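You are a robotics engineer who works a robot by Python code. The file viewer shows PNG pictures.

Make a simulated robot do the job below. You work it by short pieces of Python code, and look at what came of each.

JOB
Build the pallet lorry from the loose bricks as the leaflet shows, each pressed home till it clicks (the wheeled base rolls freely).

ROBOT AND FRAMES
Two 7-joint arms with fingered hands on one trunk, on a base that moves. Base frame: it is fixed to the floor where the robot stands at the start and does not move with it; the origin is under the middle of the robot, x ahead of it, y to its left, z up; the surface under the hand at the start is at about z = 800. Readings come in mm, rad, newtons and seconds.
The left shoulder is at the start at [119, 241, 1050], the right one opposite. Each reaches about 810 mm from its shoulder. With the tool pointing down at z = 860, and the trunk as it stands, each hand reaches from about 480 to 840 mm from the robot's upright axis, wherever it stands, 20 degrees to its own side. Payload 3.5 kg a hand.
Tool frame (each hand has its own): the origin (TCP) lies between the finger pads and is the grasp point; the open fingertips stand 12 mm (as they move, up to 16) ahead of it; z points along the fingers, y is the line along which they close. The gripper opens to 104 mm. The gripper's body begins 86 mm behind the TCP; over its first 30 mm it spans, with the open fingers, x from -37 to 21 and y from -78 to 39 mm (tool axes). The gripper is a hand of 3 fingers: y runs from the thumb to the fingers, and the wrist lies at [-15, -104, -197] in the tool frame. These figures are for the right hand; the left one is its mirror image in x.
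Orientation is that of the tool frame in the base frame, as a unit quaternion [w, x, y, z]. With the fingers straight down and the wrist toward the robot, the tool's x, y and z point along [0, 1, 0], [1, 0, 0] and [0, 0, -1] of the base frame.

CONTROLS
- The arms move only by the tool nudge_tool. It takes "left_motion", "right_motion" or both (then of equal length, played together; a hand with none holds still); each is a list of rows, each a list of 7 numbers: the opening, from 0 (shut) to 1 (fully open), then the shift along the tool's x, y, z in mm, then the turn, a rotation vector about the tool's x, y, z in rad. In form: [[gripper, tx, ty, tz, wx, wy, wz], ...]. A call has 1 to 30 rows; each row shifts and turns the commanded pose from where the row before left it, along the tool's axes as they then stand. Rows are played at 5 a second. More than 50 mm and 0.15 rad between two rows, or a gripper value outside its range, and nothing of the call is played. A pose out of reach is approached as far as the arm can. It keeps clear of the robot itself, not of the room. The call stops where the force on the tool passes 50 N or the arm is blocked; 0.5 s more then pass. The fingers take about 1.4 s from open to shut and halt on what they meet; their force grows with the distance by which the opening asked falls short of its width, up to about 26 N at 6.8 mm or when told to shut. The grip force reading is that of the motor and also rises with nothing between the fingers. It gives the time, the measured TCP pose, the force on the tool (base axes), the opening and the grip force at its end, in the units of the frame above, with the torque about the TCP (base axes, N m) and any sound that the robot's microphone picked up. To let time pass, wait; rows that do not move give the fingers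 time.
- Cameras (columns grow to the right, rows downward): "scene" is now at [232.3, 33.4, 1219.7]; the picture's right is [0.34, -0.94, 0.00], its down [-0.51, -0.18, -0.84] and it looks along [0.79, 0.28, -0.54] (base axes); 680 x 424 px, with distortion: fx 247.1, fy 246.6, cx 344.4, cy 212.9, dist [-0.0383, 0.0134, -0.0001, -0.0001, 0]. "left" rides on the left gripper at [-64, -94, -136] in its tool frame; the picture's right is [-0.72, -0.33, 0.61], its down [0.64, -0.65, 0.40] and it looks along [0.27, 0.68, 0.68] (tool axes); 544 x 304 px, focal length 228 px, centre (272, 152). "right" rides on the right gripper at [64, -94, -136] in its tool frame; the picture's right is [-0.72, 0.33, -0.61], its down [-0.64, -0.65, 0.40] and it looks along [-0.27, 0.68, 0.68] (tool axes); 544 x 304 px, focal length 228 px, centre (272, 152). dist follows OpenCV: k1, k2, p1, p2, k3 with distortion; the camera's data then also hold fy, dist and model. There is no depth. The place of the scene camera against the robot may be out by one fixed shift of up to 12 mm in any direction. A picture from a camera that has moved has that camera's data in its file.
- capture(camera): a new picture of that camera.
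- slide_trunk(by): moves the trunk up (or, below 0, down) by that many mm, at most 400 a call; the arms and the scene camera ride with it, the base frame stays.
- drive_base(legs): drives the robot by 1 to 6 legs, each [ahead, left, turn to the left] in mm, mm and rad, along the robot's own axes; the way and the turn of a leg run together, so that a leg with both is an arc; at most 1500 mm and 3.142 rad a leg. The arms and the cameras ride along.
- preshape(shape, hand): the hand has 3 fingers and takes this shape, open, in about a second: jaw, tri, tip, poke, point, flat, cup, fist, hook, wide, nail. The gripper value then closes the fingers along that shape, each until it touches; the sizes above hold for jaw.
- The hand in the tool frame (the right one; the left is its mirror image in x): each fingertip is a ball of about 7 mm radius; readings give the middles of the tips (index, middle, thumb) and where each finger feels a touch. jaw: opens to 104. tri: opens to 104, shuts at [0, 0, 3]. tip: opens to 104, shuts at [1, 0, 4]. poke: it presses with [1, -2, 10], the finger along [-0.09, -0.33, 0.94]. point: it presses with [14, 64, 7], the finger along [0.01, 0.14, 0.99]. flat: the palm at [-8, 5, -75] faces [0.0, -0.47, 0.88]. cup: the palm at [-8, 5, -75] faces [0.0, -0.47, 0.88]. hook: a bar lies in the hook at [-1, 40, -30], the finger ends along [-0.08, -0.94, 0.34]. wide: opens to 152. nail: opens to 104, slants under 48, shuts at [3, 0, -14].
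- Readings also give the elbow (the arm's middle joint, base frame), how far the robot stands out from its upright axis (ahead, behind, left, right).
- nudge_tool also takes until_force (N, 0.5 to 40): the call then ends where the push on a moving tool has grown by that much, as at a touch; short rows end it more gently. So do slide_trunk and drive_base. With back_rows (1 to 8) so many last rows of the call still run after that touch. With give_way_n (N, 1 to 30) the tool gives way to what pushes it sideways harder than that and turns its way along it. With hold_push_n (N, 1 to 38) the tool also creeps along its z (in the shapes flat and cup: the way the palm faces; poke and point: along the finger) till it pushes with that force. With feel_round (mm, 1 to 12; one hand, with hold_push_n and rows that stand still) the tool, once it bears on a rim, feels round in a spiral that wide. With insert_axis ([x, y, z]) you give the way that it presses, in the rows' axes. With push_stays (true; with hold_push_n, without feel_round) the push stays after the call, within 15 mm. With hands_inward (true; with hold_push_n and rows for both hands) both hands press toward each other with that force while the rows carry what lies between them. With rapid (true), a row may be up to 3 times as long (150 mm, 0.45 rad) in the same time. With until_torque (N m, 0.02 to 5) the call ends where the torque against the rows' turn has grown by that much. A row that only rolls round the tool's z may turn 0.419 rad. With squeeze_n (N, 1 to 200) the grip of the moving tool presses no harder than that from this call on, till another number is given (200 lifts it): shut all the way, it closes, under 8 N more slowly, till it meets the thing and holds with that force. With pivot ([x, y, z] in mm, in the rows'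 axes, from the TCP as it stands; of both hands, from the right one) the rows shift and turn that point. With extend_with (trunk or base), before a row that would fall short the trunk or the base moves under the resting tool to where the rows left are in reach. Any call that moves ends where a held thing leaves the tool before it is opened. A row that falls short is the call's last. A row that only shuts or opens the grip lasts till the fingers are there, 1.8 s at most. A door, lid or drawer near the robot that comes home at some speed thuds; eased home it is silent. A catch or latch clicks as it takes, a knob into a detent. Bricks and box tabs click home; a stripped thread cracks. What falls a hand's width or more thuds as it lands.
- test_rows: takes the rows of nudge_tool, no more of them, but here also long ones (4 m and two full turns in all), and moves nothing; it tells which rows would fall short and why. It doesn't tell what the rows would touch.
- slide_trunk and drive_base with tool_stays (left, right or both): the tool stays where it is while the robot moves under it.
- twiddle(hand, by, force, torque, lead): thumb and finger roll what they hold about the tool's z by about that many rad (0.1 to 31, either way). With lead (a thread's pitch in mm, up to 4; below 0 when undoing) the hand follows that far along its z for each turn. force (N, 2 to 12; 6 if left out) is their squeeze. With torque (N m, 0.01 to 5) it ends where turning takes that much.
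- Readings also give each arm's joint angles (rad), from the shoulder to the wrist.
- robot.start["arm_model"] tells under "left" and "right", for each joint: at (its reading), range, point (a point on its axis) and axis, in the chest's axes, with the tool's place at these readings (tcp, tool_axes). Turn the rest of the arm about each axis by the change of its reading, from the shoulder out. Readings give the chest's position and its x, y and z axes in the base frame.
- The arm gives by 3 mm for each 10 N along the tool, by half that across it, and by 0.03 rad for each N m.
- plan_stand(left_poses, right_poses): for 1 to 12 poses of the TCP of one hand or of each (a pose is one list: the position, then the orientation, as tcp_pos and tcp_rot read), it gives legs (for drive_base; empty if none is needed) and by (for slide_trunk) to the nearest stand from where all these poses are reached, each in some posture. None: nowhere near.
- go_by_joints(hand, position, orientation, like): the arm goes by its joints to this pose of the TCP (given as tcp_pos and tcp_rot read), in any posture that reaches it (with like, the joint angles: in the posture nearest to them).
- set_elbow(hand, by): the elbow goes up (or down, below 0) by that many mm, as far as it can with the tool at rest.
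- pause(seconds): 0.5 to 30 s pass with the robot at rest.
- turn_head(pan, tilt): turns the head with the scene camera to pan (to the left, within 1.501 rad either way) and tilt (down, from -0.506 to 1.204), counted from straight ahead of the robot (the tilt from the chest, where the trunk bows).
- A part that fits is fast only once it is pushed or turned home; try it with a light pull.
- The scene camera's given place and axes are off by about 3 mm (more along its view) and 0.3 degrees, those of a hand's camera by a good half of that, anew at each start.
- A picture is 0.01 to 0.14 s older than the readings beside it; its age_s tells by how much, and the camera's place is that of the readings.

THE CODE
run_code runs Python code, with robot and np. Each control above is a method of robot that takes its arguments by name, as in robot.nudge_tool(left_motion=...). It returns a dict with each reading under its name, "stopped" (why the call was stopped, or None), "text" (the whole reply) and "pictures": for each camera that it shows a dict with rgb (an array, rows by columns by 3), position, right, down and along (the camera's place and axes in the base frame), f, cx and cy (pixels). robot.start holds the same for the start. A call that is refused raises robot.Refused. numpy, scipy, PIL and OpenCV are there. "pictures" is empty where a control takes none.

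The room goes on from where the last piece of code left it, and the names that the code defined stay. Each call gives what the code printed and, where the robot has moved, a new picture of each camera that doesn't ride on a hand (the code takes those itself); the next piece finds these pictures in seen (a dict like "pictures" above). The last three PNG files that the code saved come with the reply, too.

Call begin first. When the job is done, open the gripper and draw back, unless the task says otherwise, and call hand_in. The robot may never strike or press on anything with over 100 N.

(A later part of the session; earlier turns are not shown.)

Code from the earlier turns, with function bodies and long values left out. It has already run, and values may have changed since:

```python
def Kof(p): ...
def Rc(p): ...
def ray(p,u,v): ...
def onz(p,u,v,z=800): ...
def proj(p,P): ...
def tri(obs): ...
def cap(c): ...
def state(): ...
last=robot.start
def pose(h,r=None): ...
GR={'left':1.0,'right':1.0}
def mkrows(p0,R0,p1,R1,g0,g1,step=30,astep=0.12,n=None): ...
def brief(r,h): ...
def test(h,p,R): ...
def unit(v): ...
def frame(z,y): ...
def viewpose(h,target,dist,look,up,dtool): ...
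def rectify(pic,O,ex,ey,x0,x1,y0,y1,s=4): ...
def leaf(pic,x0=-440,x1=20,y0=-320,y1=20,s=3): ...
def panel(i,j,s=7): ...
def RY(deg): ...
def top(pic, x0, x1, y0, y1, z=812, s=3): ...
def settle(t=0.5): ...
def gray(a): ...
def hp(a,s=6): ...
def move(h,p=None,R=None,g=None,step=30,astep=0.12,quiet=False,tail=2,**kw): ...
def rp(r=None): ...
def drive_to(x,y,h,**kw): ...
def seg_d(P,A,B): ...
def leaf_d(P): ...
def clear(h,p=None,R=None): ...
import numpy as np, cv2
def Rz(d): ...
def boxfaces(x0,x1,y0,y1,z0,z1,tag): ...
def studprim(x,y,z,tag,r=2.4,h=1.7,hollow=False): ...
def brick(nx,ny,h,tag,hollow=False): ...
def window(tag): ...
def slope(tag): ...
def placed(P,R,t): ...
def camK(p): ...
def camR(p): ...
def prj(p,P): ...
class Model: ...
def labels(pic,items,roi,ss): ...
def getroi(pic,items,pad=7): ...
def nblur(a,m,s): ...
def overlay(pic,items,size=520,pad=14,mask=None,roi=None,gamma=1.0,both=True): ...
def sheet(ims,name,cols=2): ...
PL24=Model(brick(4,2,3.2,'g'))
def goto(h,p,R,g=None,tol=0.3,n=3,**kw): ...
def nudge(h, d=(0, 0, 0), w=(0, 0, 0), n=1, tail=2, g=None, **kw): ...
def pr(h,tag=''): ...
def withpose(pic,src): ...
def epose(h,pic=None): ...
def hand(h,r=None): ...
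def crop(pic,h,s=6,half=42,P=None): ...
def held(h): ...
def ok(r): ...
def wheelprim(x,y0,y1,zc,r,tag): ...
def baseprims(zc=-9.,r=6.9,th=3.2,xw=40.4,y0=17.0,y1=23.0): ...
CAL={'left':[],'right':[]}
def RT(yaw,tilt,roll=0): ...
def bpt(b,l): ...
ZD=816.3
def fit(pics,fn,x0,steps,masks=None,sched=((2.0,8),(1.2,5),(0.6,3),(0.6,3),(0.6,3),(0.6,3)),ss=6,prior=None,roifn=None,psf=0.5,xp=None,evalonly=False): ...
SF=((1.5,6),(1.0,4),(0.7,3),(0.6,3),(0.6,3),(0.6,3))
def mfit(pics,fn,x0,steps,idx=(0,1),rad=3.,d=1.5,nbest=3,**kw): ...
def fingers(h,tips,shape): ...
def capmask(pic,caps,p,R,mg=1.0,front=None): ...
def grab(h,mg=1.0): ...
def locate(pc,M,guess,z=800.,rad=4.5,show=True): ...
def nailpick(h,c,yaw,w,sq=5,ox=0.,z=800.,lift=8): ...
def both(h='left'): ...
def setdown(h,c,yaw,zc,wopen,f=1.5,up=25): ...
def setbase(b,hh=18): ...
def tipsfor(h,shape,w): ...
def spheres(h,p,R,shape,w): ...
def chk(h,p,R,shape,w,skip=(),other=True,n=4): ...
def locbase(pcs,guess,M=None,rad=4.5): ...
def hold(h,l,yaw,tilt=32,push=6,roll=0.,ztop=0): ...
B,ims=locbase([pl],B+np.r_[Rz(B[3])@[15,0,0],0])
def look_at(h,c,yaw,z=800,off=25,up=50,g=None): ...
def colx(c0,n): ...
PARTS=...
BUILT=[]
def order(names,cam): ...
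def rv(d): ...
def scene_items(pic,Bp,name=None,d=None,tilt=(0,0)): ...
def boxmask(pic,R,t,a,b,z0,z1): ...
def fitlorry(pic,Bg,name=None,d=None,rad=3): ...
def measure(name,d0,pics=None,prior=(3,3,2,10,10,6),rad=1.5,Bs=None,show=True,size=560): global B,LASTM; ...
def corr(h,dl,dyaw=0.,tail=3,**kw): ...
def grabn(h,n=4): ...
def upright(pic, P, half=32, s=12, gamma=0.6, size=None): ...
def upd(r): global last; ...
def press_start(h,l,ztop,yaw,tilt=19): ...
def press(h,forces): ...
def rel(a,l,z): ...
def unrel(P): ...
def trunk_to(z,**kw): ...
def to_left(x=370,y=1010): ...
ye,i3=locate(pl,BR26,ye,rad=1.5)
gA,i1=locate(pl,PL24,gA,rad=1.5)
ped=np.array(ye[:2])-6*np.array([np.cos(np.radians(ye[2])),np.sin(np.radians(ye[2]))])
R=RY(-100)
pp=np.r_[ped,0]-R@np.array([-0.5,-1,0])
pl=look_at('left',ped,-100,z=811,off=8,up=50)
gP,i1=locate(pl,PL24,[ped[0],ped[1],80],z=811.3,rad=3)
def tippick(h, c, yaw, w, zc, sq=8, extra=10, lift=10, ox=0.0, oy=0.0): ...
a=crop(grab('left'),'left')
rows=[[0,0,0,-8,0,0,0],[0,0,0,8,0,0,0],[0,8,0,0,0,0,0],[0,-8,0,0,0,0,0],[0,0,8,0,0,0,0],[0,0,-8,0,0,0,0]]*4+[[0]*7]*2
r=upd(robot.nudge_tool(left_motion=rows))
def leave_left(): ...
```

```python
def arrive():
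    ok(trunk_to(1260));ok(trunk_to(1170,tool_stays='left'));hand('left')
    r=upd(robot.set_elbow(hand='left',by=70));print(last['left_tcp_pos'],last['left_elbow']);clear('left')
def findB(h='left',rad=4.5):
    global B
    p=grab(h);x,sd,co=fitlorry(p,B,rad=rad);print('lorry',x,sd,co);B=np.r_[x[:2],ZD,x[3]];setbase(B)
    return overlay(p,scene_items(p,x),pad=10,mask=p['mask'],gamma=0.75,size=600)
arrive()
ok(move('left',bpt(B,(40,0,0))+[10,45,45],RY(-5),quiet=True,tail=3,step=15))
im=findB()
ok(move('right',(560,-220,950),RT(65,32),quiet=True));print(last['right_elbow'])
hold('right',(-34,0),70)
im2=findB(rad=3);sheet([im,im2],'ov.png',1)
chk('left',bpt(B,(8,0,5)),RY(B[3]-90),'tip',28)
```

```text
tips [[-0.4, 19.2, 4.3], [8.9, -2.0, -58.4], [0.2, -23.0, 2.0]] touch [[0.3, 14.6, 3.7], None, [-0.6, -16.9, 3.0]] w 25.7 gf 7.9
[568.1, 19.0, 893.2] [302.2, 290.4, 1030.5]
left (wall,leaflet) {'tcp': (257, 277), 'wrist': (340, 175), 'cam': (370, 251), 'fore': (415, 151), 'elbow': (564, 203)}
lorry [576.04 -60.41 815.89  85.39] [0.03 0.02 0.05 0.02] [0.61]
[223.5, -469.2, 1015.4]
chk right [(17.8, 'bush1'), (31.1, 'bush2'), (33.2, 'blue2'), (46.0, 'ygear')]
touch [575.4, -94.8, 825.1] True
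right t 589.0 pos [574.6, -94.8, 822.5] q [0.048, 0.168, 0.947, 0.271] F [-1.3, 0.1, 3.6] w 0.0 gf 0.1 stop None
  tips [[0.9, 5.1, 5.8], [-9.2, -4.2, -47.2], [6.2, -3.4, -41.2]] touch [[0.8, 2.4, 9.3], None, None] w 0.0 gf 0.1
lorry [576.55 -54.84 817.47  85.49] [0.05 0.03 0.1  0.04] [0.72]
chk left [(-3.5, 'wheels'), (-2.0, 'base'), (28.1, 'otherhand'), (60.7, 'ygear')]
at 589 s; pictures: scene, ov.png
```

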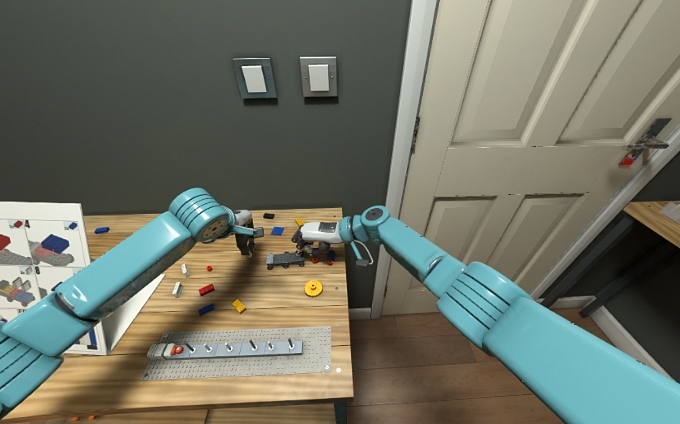

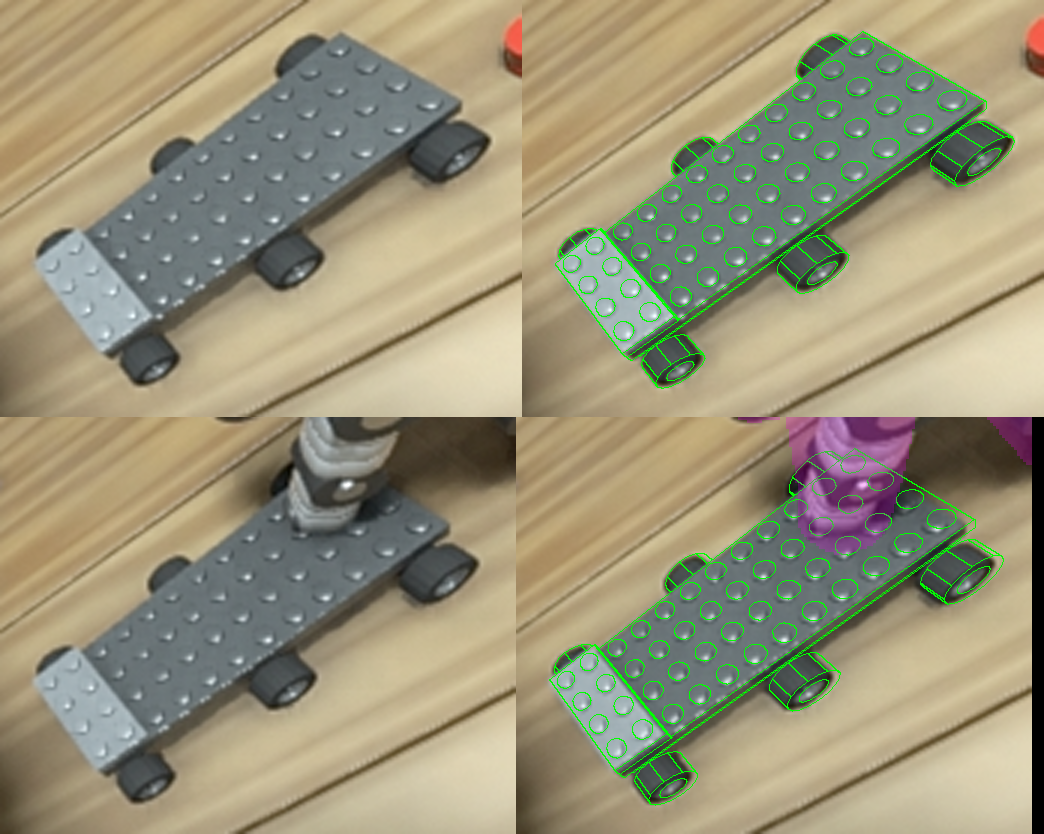

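```python
r=settle(1);brief(r,'right');hand('right');print([l for l in r['text'].split('\n') if 'still' in l])
im2=findB(rad=6)
def tipd(name,h='left',zin=None):
    # expected offset of a part held by the fingertips, from the readings
    p,R=pose(h);t=last[h+'_touch'];c=p+R@((np.array(t[0])+np.array(t[2]))/2)
    l=Rz(B[3]).T@(c-B[:3])-np.array(PARTS[name][2]);l[2]-=zin;return np.r_[l,0,0,0]
R=RY(B[3]-90)
p=bpt(B,(8,0,8+1.6))-R@np.array([0,-1,3.5])
ok(move('left',p+[0,0,15],R,step=12,astep=0.1,quiet=True));ok(move('left',p,R,step=5,tail=3));hand('left')
d0=tipd('plate2',zin=1.6);print(d0)
d,Bs=measure('plate2',d0,rad=3,prior=(3,3,2,6,20,6))
```

```text
right t 592.5 pos [576.5, -95.3, 824.9] q [0.049, 0.169, 0.946, 0.272] F [0.0, 0.0, 7.8] w 0.0 gf 0.1 stop None
  tips [[2.0, 0.0, 3.2], [-9.2, -4.2, -47.2], [6.2, -3.4, -41.2]] touch [[2.4, 0.7, 9.7], None, None] w 0.0 gf 0.1
['right_still pressing with: 6']
lorry [577.52 -58.46 815.87  85.45] [0.03 0.02 0.07 0.03] [0.653]
left t 596.4 pos [580.4, -50.0, 828.6] q [-0.002, 0.735, 0.679, 0.0] F [0.5, -0.2, -0.7] w 25.8 gf 7.5 stop None
   > left joints allow a turn about the tool's z of: [1.745, -1.396]
  tips [[-0.4, 19.2, 4.3], [8.9, -2.0, -58.4], [0.4, -21.8, 1.8]] touch [[-0.1, 15.2, 3.3], None, [0.4, -16.6, 2.8]] w 25.8 gf 7.5
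[ 0.82 -1.49  7.65  0.    0.    0.  ]
  lorry by left [577.09 -58.7  815.84  85.49] [0.09 0.05 0.18 0.07] [0.751]
  lorry by right [576.26 -58.01 817.35  85.24] [0.15 0.21 0.12 0.09] [0.595]
  part plate2 d [-1.7  -3.79  8.38  1.19  2.93 -1.18] sd [0.07 0.11 0.06 0.5  0.39 0.41] [0.58, 0.417]
at 597 s; pictures: scene, ov.png
```

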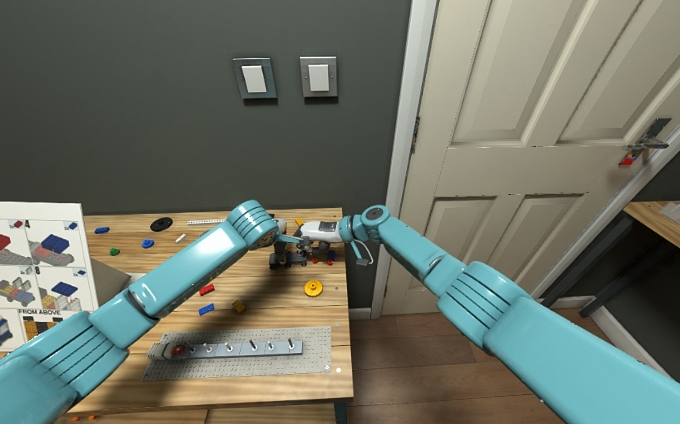

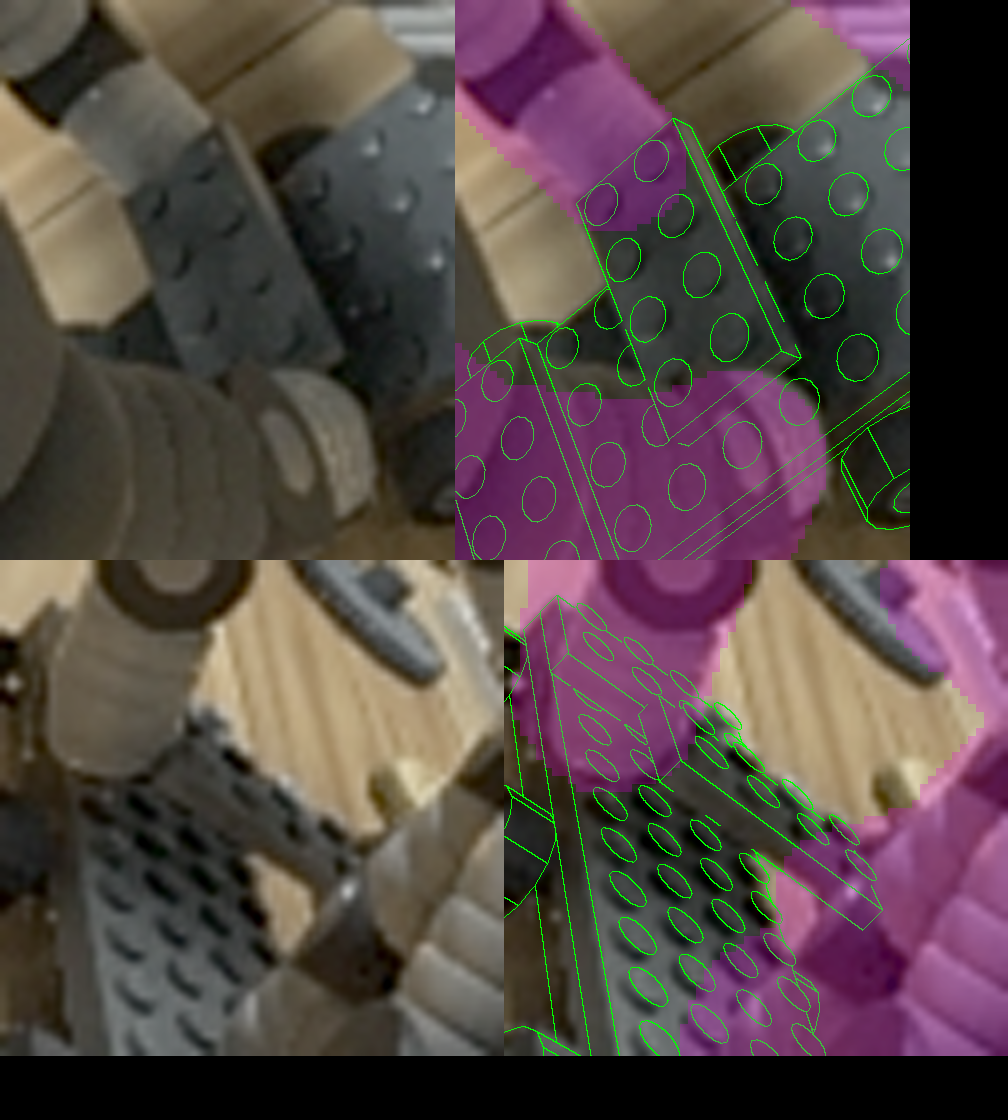

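```python
def step(name,d,z,h='left',gain=1.0,yaw=True,**kw):
    global B
    r=corr(h,(-d[0]*gain,-d[1]*gain,z-d[2]),dyaw=-d[5]*0.7 if yaw and abs(d[5])>0.8 else 0.,until_force=3);print(r[h+'_tcp_pos'],r[h+'_ft_force'],r['stopped']);hand(h)
    if r['stopped']: settle()
    d,Bs=measure(name,[0,0,z,d[3],d[4],0],pics=[grabn('left',3),grabn('right',3)],**kw)
    k=0 if h=='left' else 1;B[:2]=Bs[k][:2];B[3]=Bs[k][3];return d
d=step('plate2',d,3.5,prior=(3,3,2,3,6,4))
```

```text
[577.1, -48.7, 824.6] [0.3, 0.2, 1.2] None
  tips [[-0.4, 19.2, 4.3], [8.9, -2.0, -58.4], [0.7, -21.8, 3.3]] touch [[-0.6, 15.1, 4.5], None, [0.1, -15.5, 2.6]] w 26.6 gf 8.2
  lorry by left [575.03 -56.3  816.95  84.01] [0.21 0.11 0.34 0.17] [0.906]
  lorry by right [574.78 -64.27 816.11  86.54] [0.15 0.2  0.13 0.09] [0.66]
  part plate2 d [-3.13  0.1   4.78 -0.7   4.98 -1.16] sd [0.14 0.25 0.21 1.01 0.91 0.63] [0.791, 0.583]
at 599 s; pictures: scene, ov.png
```

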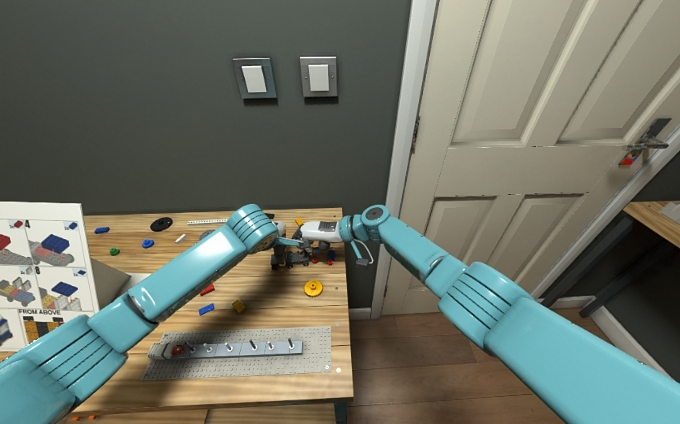

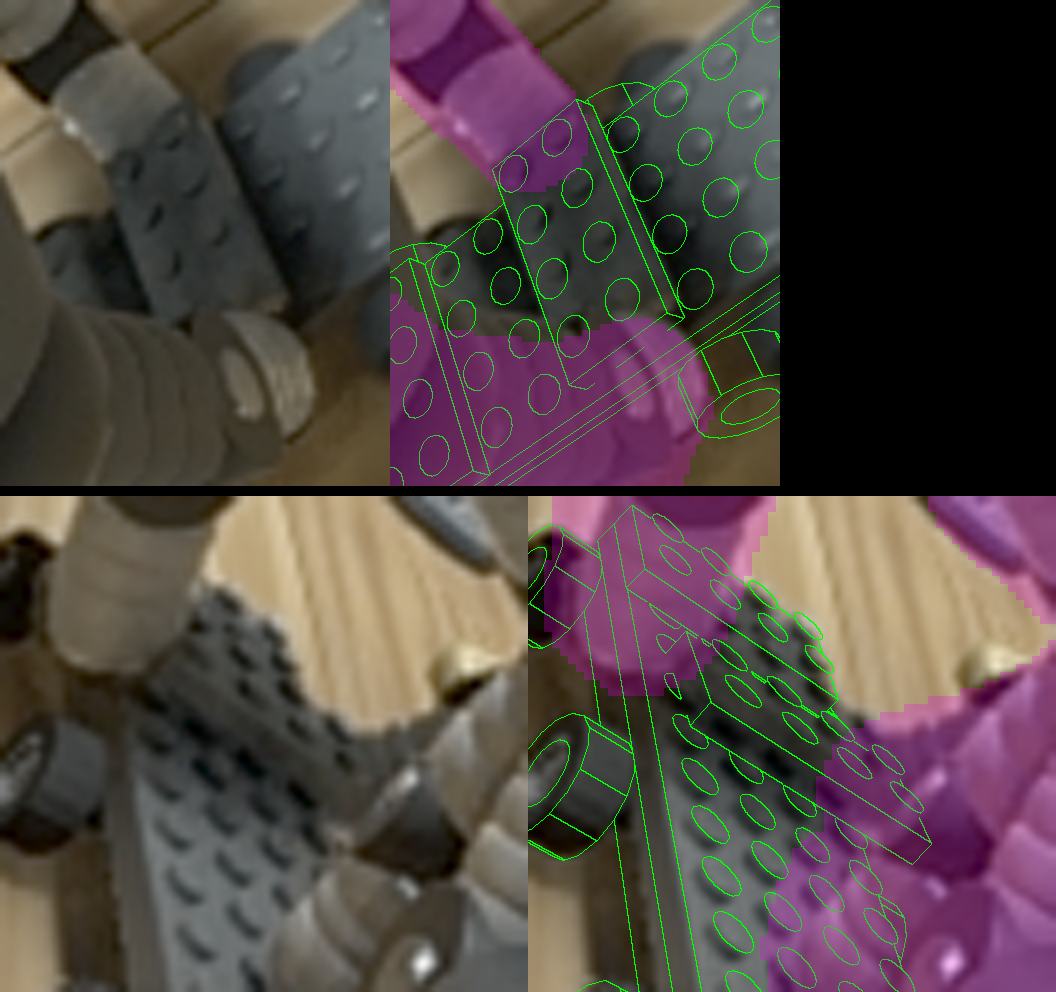

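```python
brief(last,'right');hand('right')
ok(nudge('left',(0,0,10),n=2));brief(last,'right');hand('right')
for i in range(4):
    settle(1);print(last['right_tcp_pos'],last['right_ft_force']);hand('right')
pl=grab('left');pc=grab('right');P=bpt(B,(0,0,3))
sheet([upright(pl,P,half=60,s=7),upright(pc,P,half=60,s=7)],'up.png',2)
```

```text
right t 598.5 pos [576.7, -94.1, 827.0] q [0.049, 0.167, 0.947, 0.271] F [2.1, -0.4, 8.4] w 0.0 gf 0.1 stop None
   > left joints allow a turn about the tool's z of: [1.745, -1.396]
  tips [[2.7, -6.3, 0.6], [-9.2, -4.2, -47.2], [6.2, -3.4, -41.2]] touch [[1.9, -4.8, 8.1], None, None] w 0.0 gf 0.1
right t 600.7 pos [576.7, -94.4, 827.1] q [0.049, 0.168, 0.946, 0.271] F [0.4, 0.7, 6.4] w 0.0 gf 0.0 stop None
   > left joints allow a turn about the tool's z of: [1.745, -1.396]
  tips [[2.7, -6.3, 0.6], [-9.2, -4.2, -47.2], [6.2, -3.4, -41.2]] touch [[1.8, -5.1, 6.8], None, None] w 0.0 gf 0.0
[576.8, -94.4, 827.2] [-0.3, -0.1, 7.7]
  tips [[2.7, -6.3, 0.6], [-9.2, -4.2, -47.2], [6.2, -3.4, -41.2]] touch [[2.0, -5.9, 6.8], None, None] w 0.0 gf 0.0
[576.6, -94.3, 827.2] [0.4, -0.1, 6.6]
  tips [[2.4, -7.8, 0.0], [-9.2, -4.2, -47.2], [6.2, -3.4, -41.2]] touch [[1.4, -6.3, 6.6], None, None] w 0.0 gf 0.1
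[576.6, -94.3, 827.2] [-0.4, 0.2, 7.0]
  tips [[2.4, -7.8, 0.0], [-9.2, -4.2, -47.2], [6.2, -3.4, -41.2]] touch [[2.0, -5.3, 6.8], None, None] w 0.0 gf 0.1
[576.5, -94.3, 827.1] [0.3, -0.9, 7.3]
  tips [[3.2, -5.8, 1.0], [-9.2, -4.2, -47.2], [6.2, -3.4, -41.2]] touch [[2.3, -4.4, 7.5], None, None] w 0.0 gf 0.0
at 605 s; pictures: scene, up.png
```

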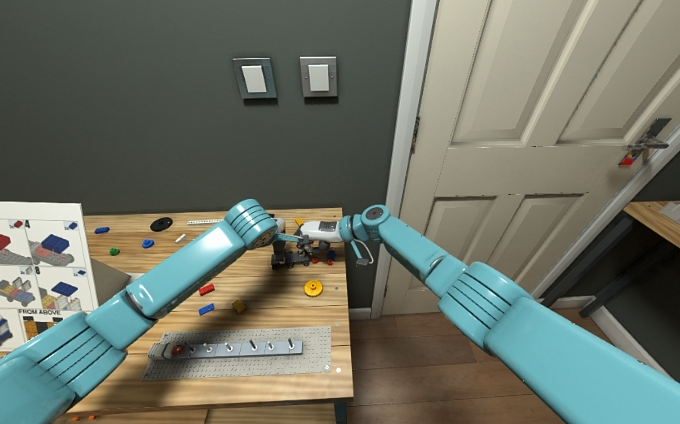

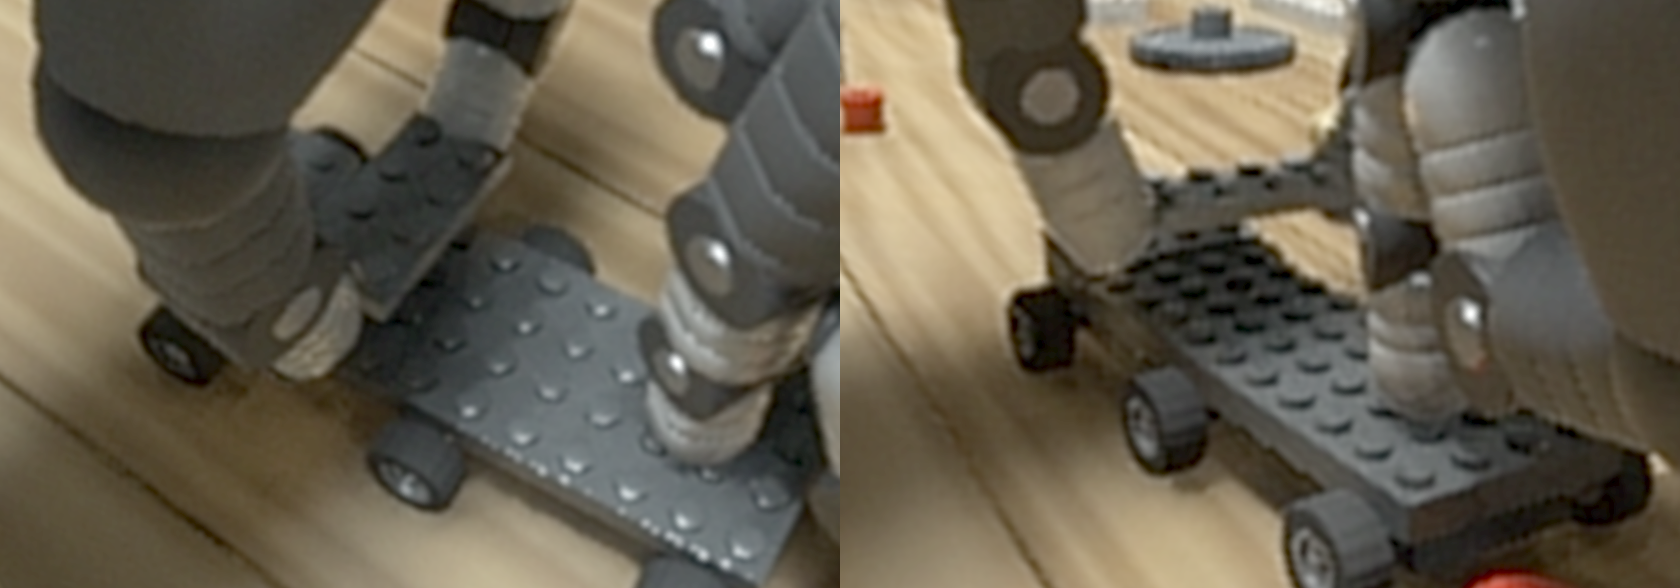

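```python
ok(nudge('right',(0,0,6),n=6));ok(nudge('right',Rz(B[3])@np.array([-25,0,10]),n=3,tail=3))
def findB2(name=None,d=None,rad=9):
    # wide search along the rolling direction, with both cameras
    global B
    ps=[grab('left'),grab('right')];best=[]
    for s in np.arange(-rad,rad+0.1,1.5):
        Bg=B.copy();Bg[:3]=bpt(B,(s,0,0))
        co=fit(ps,lambda y,k:(ps[k],scene_items(ps[k],y)),Bg,[.3,.3,.3,.4],sched=((1.5,6),),ss=3,evalonly=True);best.append((np.mean(co),s))
    best.sort();B[:3]=bpt(B,(best[0][1],0,0));xs=[]
    for p in ps:
        x,sd,co=fitlorry(p,B,name,d);xs.append(x);print('lorry',p['h'],x,co)
    B=np.r_[xs[0][:2],ZD,(xs[0][3]+xs[1][3])/2];setbase(B);return ps,xs
B=np.array([577,-64,ZD,85.5]);ps,xs=findB2()
sheet([overlay(p,scene_items(p,x),pad=6,mask=p['mask'],gamma=0.65,size=600) for p,x in zip(ps,xs)],'ov.png',1)
d0=tipd('plate2',zin=1.6)+[-1.5,-2,0.5,0,0,0];print(d0)
d,Bs=measure('plate2',d0,rad=3,prior=(3,3,2,4,8,4),show=False)
```

```text
lorry left [574.99 -69.83 816.39  86.76] [0.796]
lorry right [574.5  -68.13 814.98  86.58] [0.843]
[10.46 -3.27 13.36  0.    0.    0.  ]
  lorry by left [575.1  -69.82 816.22  86.73] [0.08 0.04 0.14 0.07] [0.758]
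  lorry by right [574.39 -68.3  814.95  86.55] [0.19 0.28 0.17 0.12] [0.839]
  part plate2 d [10.9  -2.68 14.68 -0.95  4.06 -4.12] sd [0.19 0.14 0.09 0.47 0.44 0.66] [0.83, 0.4]
at 608 s; pictures: scene, ov.png
```

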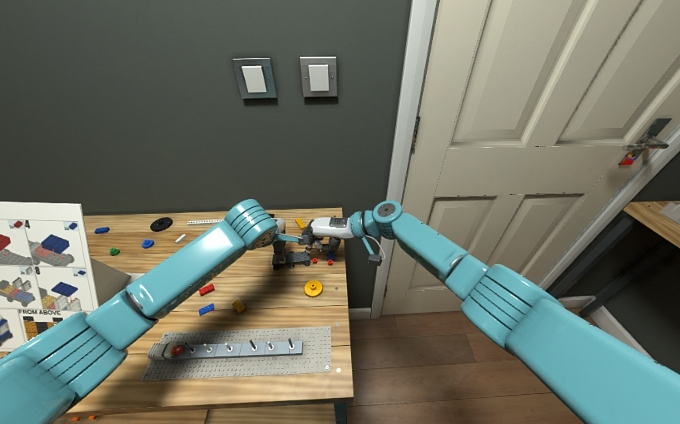

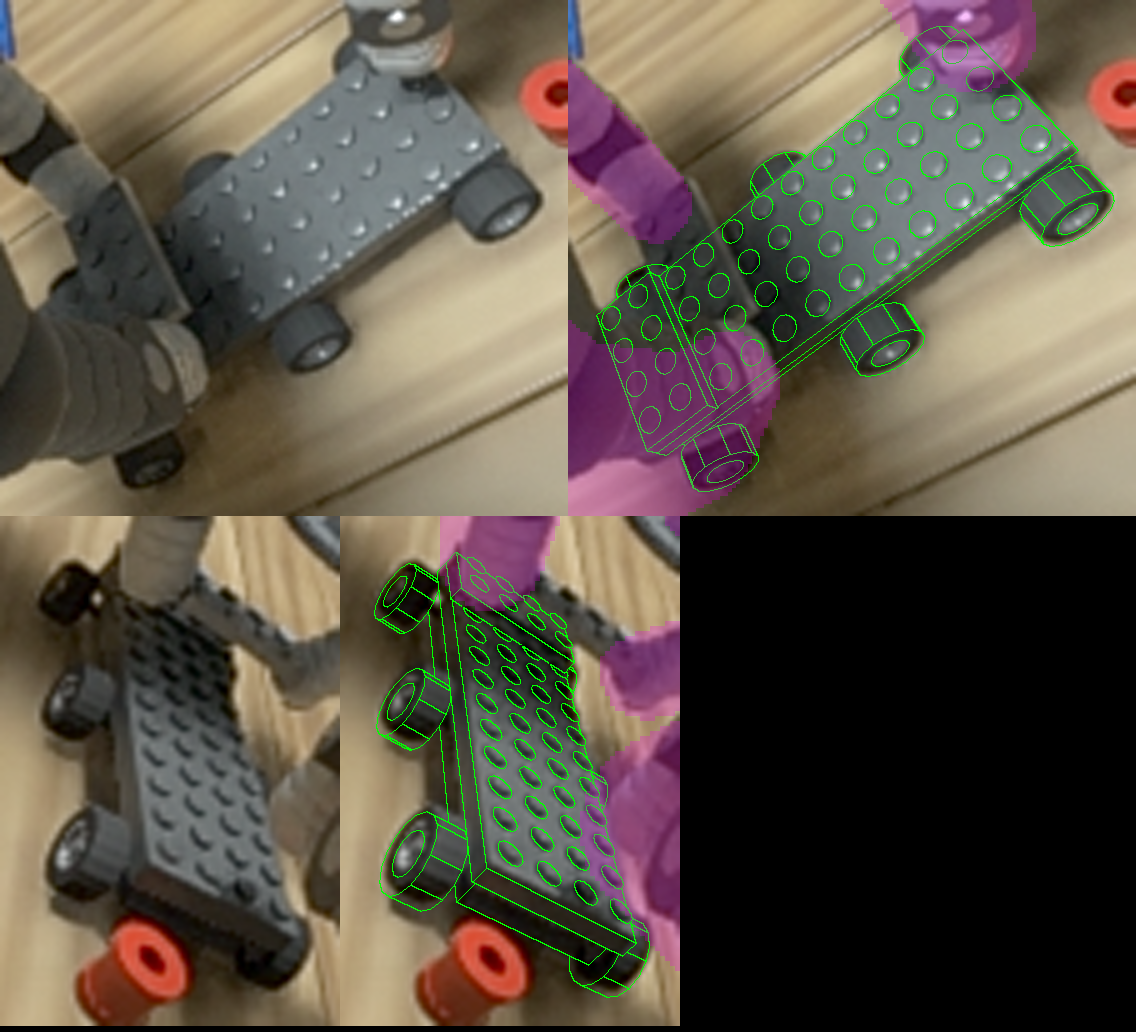

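```python
def baseprims(th=4.8,cw=14.,cl=46.,cb=-10.,zc=-9.,r=6.9,xw=40.4,y0=17.0,y1=23.0):
    P=[dict(faces=boxfaces(-47.9,47.9,-15.9,15.9,-th,0,'B'),level=-10.,c=np.zeros(3),stud=False),
       dict(faces=boxfaces(-cl,cl,-cw,cw,cb,-th,'C'),level=-20.,c=np.zeros(3),stud=False)]
    for i in range(12):
        for j in range(4): P.append(studprim(i*8-44,j*8-12,0,'B'))
    for x in(-xw,0,xw):
        P.append(wheelprim(x,y0,y1,zc,r,'W'));q=wheelprim(x,-y1,-y0,zc,r,'W');P.append(q)
    return P
pcs=[ps[1],CAL['left'][2][0],CAL['right'][2][0]];xb=[xs[1],CAL['left'][2][1],CAL['right'][2][1]]
f=lambda y,k:(pcs[k],[(Model(baseprims(*y[12:])),Rz(y[4*k+3]),y[4*k:4*k+3])])
y,sd,co=fit(pcs,f,np.r_[np.concatenate(xb),4.8,14,46,-10,-9,6.9,40.4,17,23],[.3,.3,.3,.4]*3+[.4]*9,prior=[3]*12+[1.5,2,2,2,1,.5,1,1,1],sched=SF)
print(y[:12],y[12:],sd[12:],co)
sheet([overlay(pcs[0],f(y,0)[1],pad=6,gamma=0.6,size=800)],'ov.png',1)
```

```text
[574.78 -67.11 815.66  86.66 571.8  -76.43 816.92  78.29 571.18 -74.02 817.18  78.25] [  8.01  15.2   45.37 -12.37  -9.13   6.88  40.58  17.02  22.94] [0.22 0.09 0.42 0.29 0.05 0.02 0.03 0.1  0.02] [0.769, 0.592, 0.56]
at 608 s; pictures: ov.png
```

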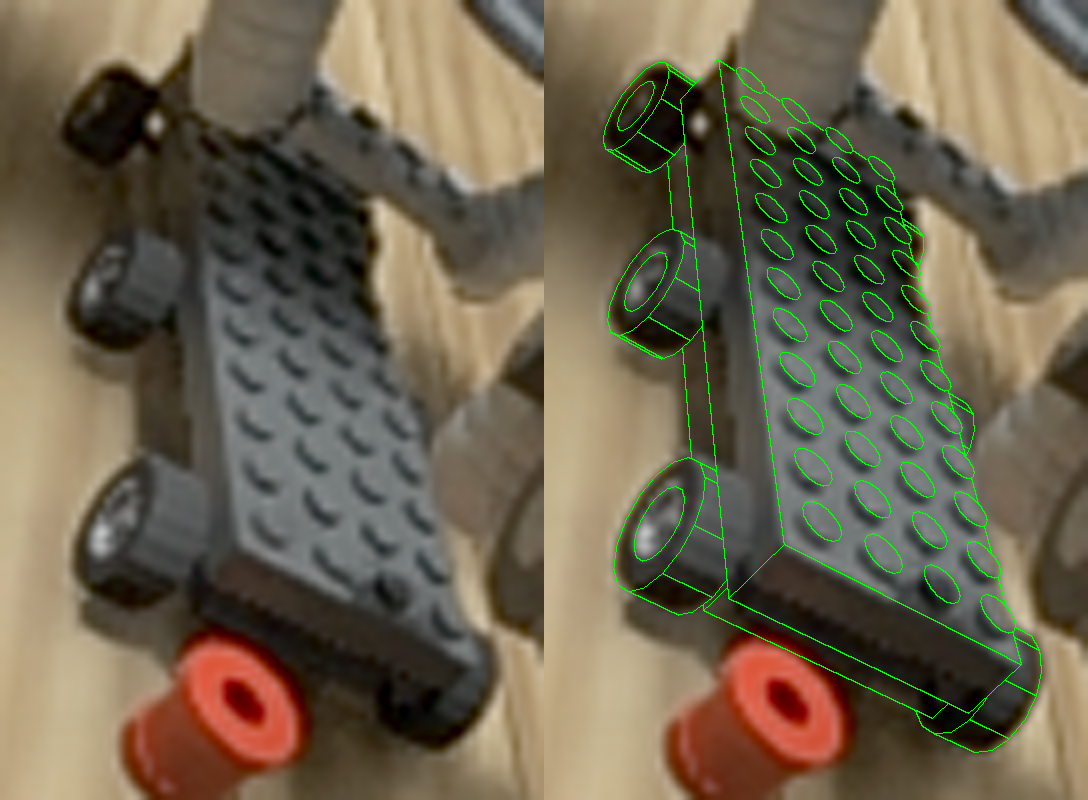

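```python
def baseprims(th=4.8,cw=13.5,cl=46.,cb=-11.,zc=-9.1,r=6.9,xw=40.55,y0=17.0,y1=23.0):
    P=[dict(faces=boxfaces(-cl,cl,-cw,cw,cb,-th,'C'),level=-20.,c=np.zeros(3),stud=False),dict(faces=boxfaces(-47.9,47.9,-15.9,15.9,-th,0,'B'),level=-20.,c=np.zeros(3),stud=False)]
    for i in range(12):
        for j in range(4): P.append(studprim(i*8-44,j*8-12,0,'B'))
    for x in(-xw,0,xw):
        P.append(wheelprim(x,y0,y1,zc,r,'W'));P.append(wheelprim(x,-y1,-y0,zc,r,'W'))
    return P
BASE=Model(baseprims())
d[5]=-1.5
d=step('plate2',d,4.5,prior=(3,3,2,3,6,3))
```

```text
[574.8, -60.5, 823.5] [-0.1, 0.4, -0.4] None
  tips [[-0.5, 19.7, 4.2], [8.9, -2.0, -58.4], [0.5, -23.1, 3.1]] touch [[-0.5, 15.1, 3.9], None, [-0.2, -16.0, 3.0]] w 26.2 gf 8.0
  lorry by left [575.31 -71.45 815.64  86.86] [0.12 0.05 0.19 0.09] [0.78]
  lorry by right [574.39 -68.66 816.06  86.45] [0.14 0.19 0.12 0.1 ] [0.726]
  part plate2 d [-0.69  0.09  3.92  0.5   4.36 -0.9 ] sd [0.1  0.18 0.14 0.72 0.9  0.43] [0.607, 0.504]
at 609 s; pictures: scene, ov.png
```

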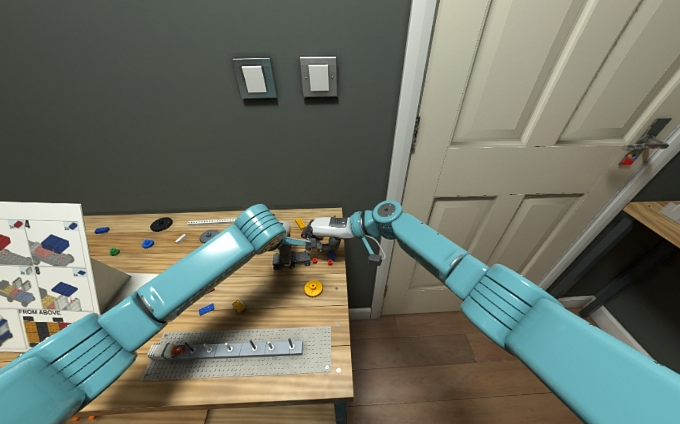

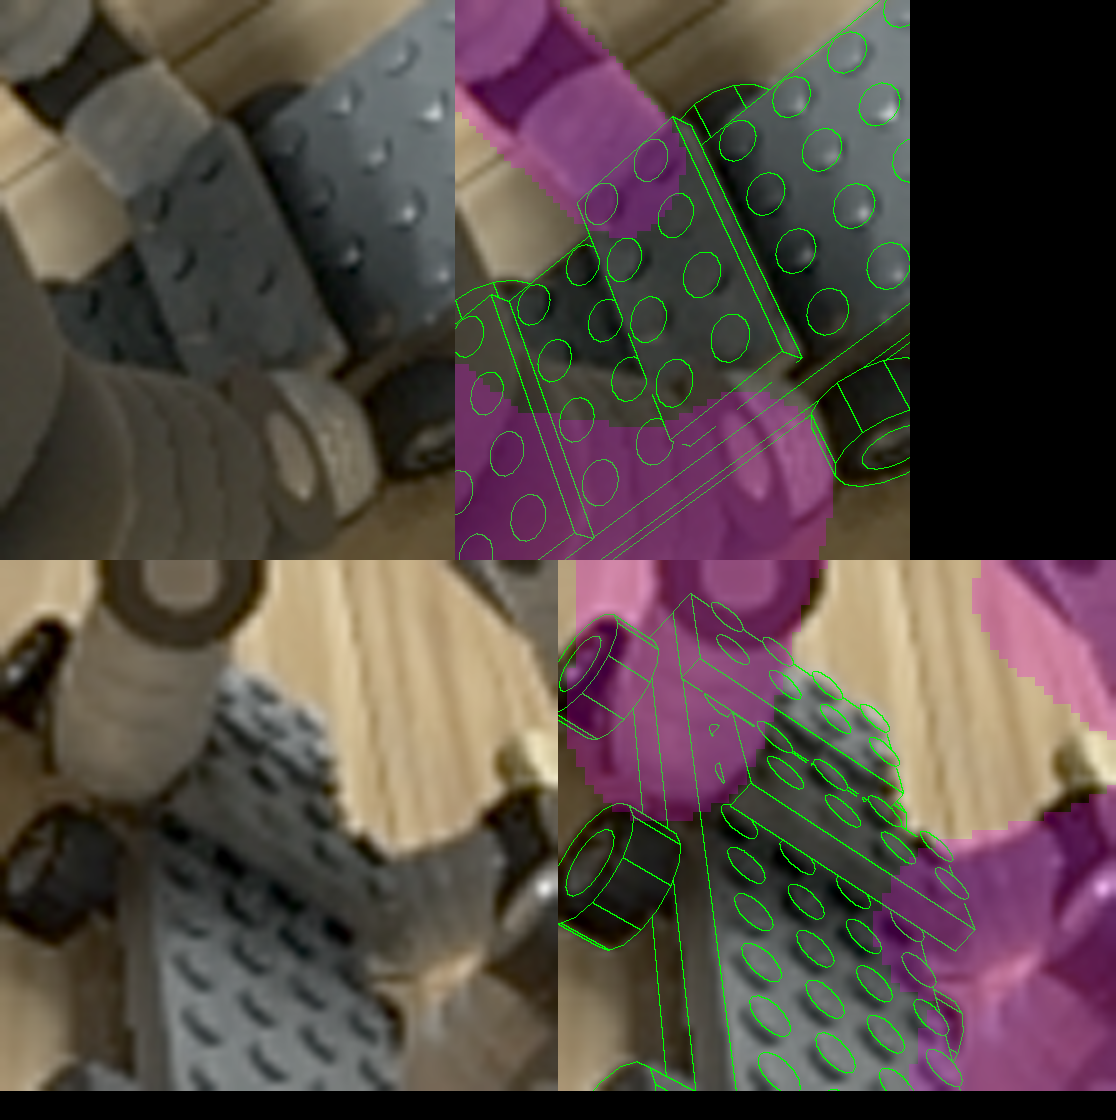

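```python
def touchdown(name,d,h='left',f=4,meas=True,zg=1.3,**kw):
    global B
    r=corr(h,(-d[0],-d[1],2.7-d[2] if d[2]>2.7 else 0),until_force=3)
    if not r['stopped']: r=nudge(h,(0,0,-6),n=12,tail=0,until_force=2.5)
    print('touch',r[h+'_tcp_pos'],r[h+'_ft_force'],r['stopped'] is not None)
    r=upd(robot.nudge_tool(**{h+'_motion':[[GR[h],0,0,0,0,0,0]]*6},hold_push_n=f));print('push',r[h+'_tcp_pos'],r[h+'_ft_force'],r['stopped']);hand(h)
    if meas: return remeasure(name,[0,0,zg,0,0,0],h,**kw)
def remeasure(name,d0,h='left',**kw):
    global B
    kw.setdefault('prior',(3,3,1,3,4,3))
    d,Bs=measure(name,d0,pics=[grabn('left',3),grabn('right',3)],**kw)
    k=0 if h=='left' else 1;B[:2]=Bs[k][:2];B[3]=Bs[k][3];setbase(B);return d
d=touchdown('plate2',d)
```

```text
touch [573.9, -59.2, 820.6] [-0.2, 0.0, 1.4] True
push [575.3, -60.2, 818.7] [-1.0, -0.2, 3.3] None
  tips [[-0.9, 17.5, 4.4], [8.9, -2.0, -58.4], [-1.2, -21.1, 3.3]] touch [[-1.3, 16.7, 5.0], None, [-1.0, -15.8, 2.5]] w 25.6 gf 7.8
  lorry by left [575.13 -70.84 816.19  86.74] [0.1  0.04 0.16 0.08] [0.755]
  lorry by right [574.53 -67.94 815.98  86.46] [0.15 0.19 0.13 0.1 ] [0.729]
  part plate2 d [-0.24 -0.06  1.54 -3.86 -6.13 -0.45] sd [0.13 0.21 0.18 0.77 0.93 0.43] [0.637, 0.499]
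at 614 s; pictures: scene, ov.png
```

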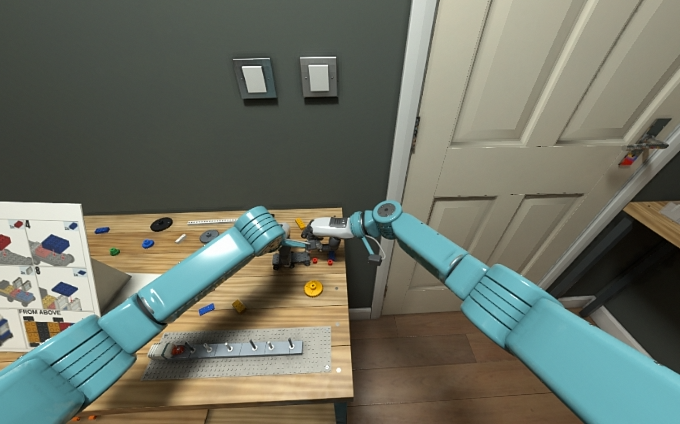

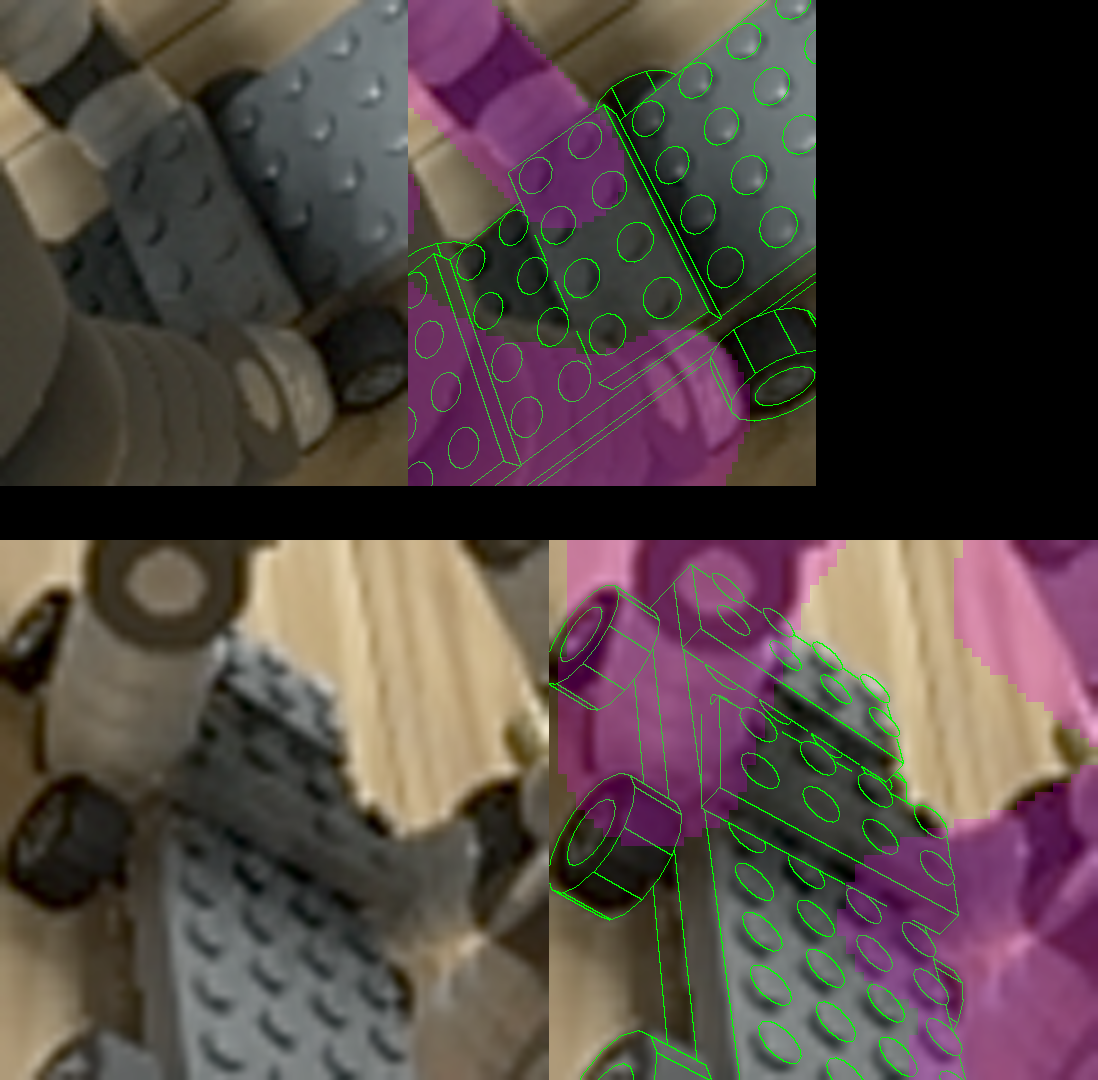

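```python
def release(name,w,h='left',side=(10,45,30),zg=1.2):
    r=nudge(h,(0,0,0),g=w/104,tail=2);hand(h)
    ok(nudge(h,(0,0,12),n=4,tail=0));ok(nudge(h,(0,0,18),n=2,tail=0))
    return aside(name,h,side,zg)
def aside(name,h='left',side=(10,45,30),zg=1.2,**kw):
    c=np.array(PARTS[name][2],float);top_=max([PARTS[n][2][2]+PARTS[n][3][2] for n in BUILT+[name]])
    P=bpt(B,(c[0],0,top_))+np.array(side)*[1,1 if h=='left' else -1,1]
    ok(move(h,P,RY(B[3]-90 if np.sin(np.radians(B[3]))>0 else B[3]+90),quiet=True,tail=3,step=20))
    return remeasure(name,[0,0,zg,0,0,0],h,**kw)
d=release('plate2',42)
```

```text
tips [[-0.1, 28.7, 4.6], [9.0, -3.6, -48.0], [-0.3, -29.6, 2.8]] touch None w 43.2 gf 0.0
  lorry by left [574.6  -71.85 815.98  86.6 ] [0.04 0.02 0.08 0.03] [0.69]
  lorry by right [574.41 -69.76 815.93  86.62] [0.12 0.17 0.11 0.07] [0.73]
  part plate2 d [ 0.07 -0.03  1.51 -0.89 -1.75 -0.09] sd [0.02 0.04 0.04 0.17 0.26 0.13] [0.556, 0.393]
at 619 s; pictures: scene, ov.png
```

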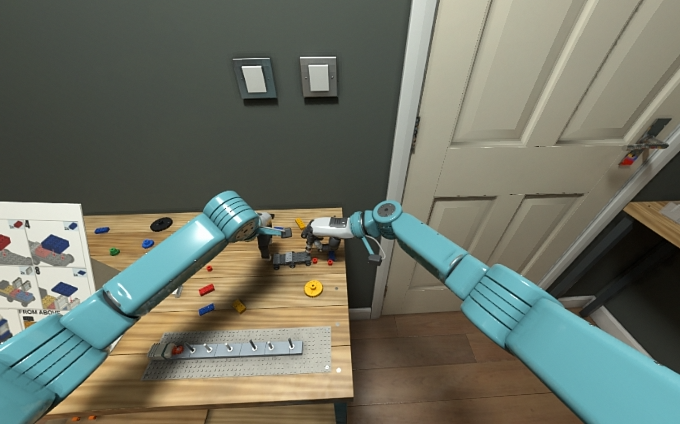

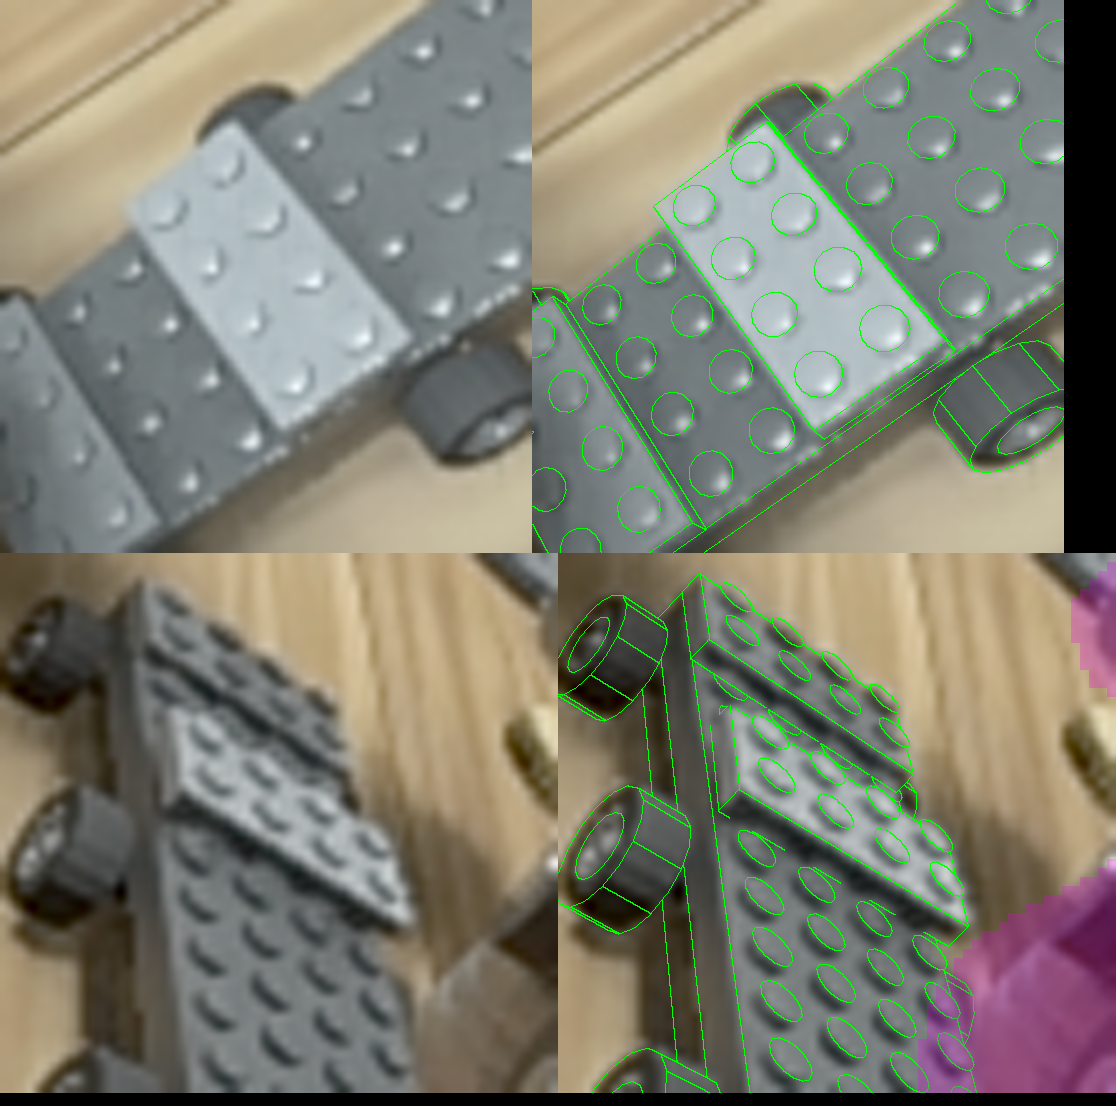

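```python
def press_start(h,l,ztop,yaw,tilt=19,bias=4.5):
    s=1 if h=='right' else -1
    R=RT(yaw,tilt,roll=5*s);tp=np.array([2.2*s,-1.5+bias,2.6])
    P=bpt(B,(l[0],l[1],ztop+6))-R@tp
    chk(h,P,R,'poke',0,skip=('base','wheels'))
    ok(move(h,P+[0,0,30],R,quiet=True,step=20));ok(move(h,P+[0,0,7],R,quiet=True,step=10,tail=3))
    e=P-pose(h)[0];e[2]=0
    r=nudge(h,np.array([0,0,-14])+e*0.5,n=14,tail=0,until_force=2);print('touch',r[h+'_tcp_pos'],r['stopped'] is not None);hand(h)
upd(robot.preshape(shape='poke',hand='left'));GR['left']=1.0
press_start('left',(8,0),3.2+1.5,-3.4)
a=upright(grab('right'),bpt(B,(8,0,3)))
press('left',[8])
r=nudge('left',Rz(B[3])@np.array([14,0,0]),n=7,hold_push_n=8);B[:3]=bpt(B,(14,0,0));print(r['left_tcp_pos'],r['left_ft_force'])
press('left',[14,20,26,31])
sheet([a,upright(grab('right'),bpt(B,(8,0,3)))],'up.png')
```

```text
chk left [(34.5, 'otherhand'), (48.6, 'ygear'), (55.6, 'bush1'), (75.6, 'motor')]
touch [572.2, -61.3, 831.1] True
  tips [[-2.1, 1.5, 2.7], [9.5, -3.4, -47.1], [-6.7, -3.3, -40.8]] touch [[-3.1, 2.7, 10.4], None, None] w 0.0 gf 0.0
8 [571.4, -61.6, 829.5] [2.5, 0.1, 8.2] [-2.3, 2.3, 4.3] None
[575.7, -45.5, 828.2] [3.2, 0.5, 8.4]
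14 [574.3, -46.4, 829.4] [2.8, 0.0, 13.7] [-2.2, 0.1, 2.8] None
20 [574.8, -48.4, 827.8] [1.6, 0.5, 18.8] [-2.2, 0.1, 2.8] None
26 [573.5, -48.9, 827.5] [-4.7, -0.1, 25.6] [-2.5, 1.9, 2.9] None
31 [571.7, -49.5, 825.9] [-8.1, 0.6, 31.0] [-1.6, 3.5, 3.9] None
at 637 s; pictures: scene, up.png
```

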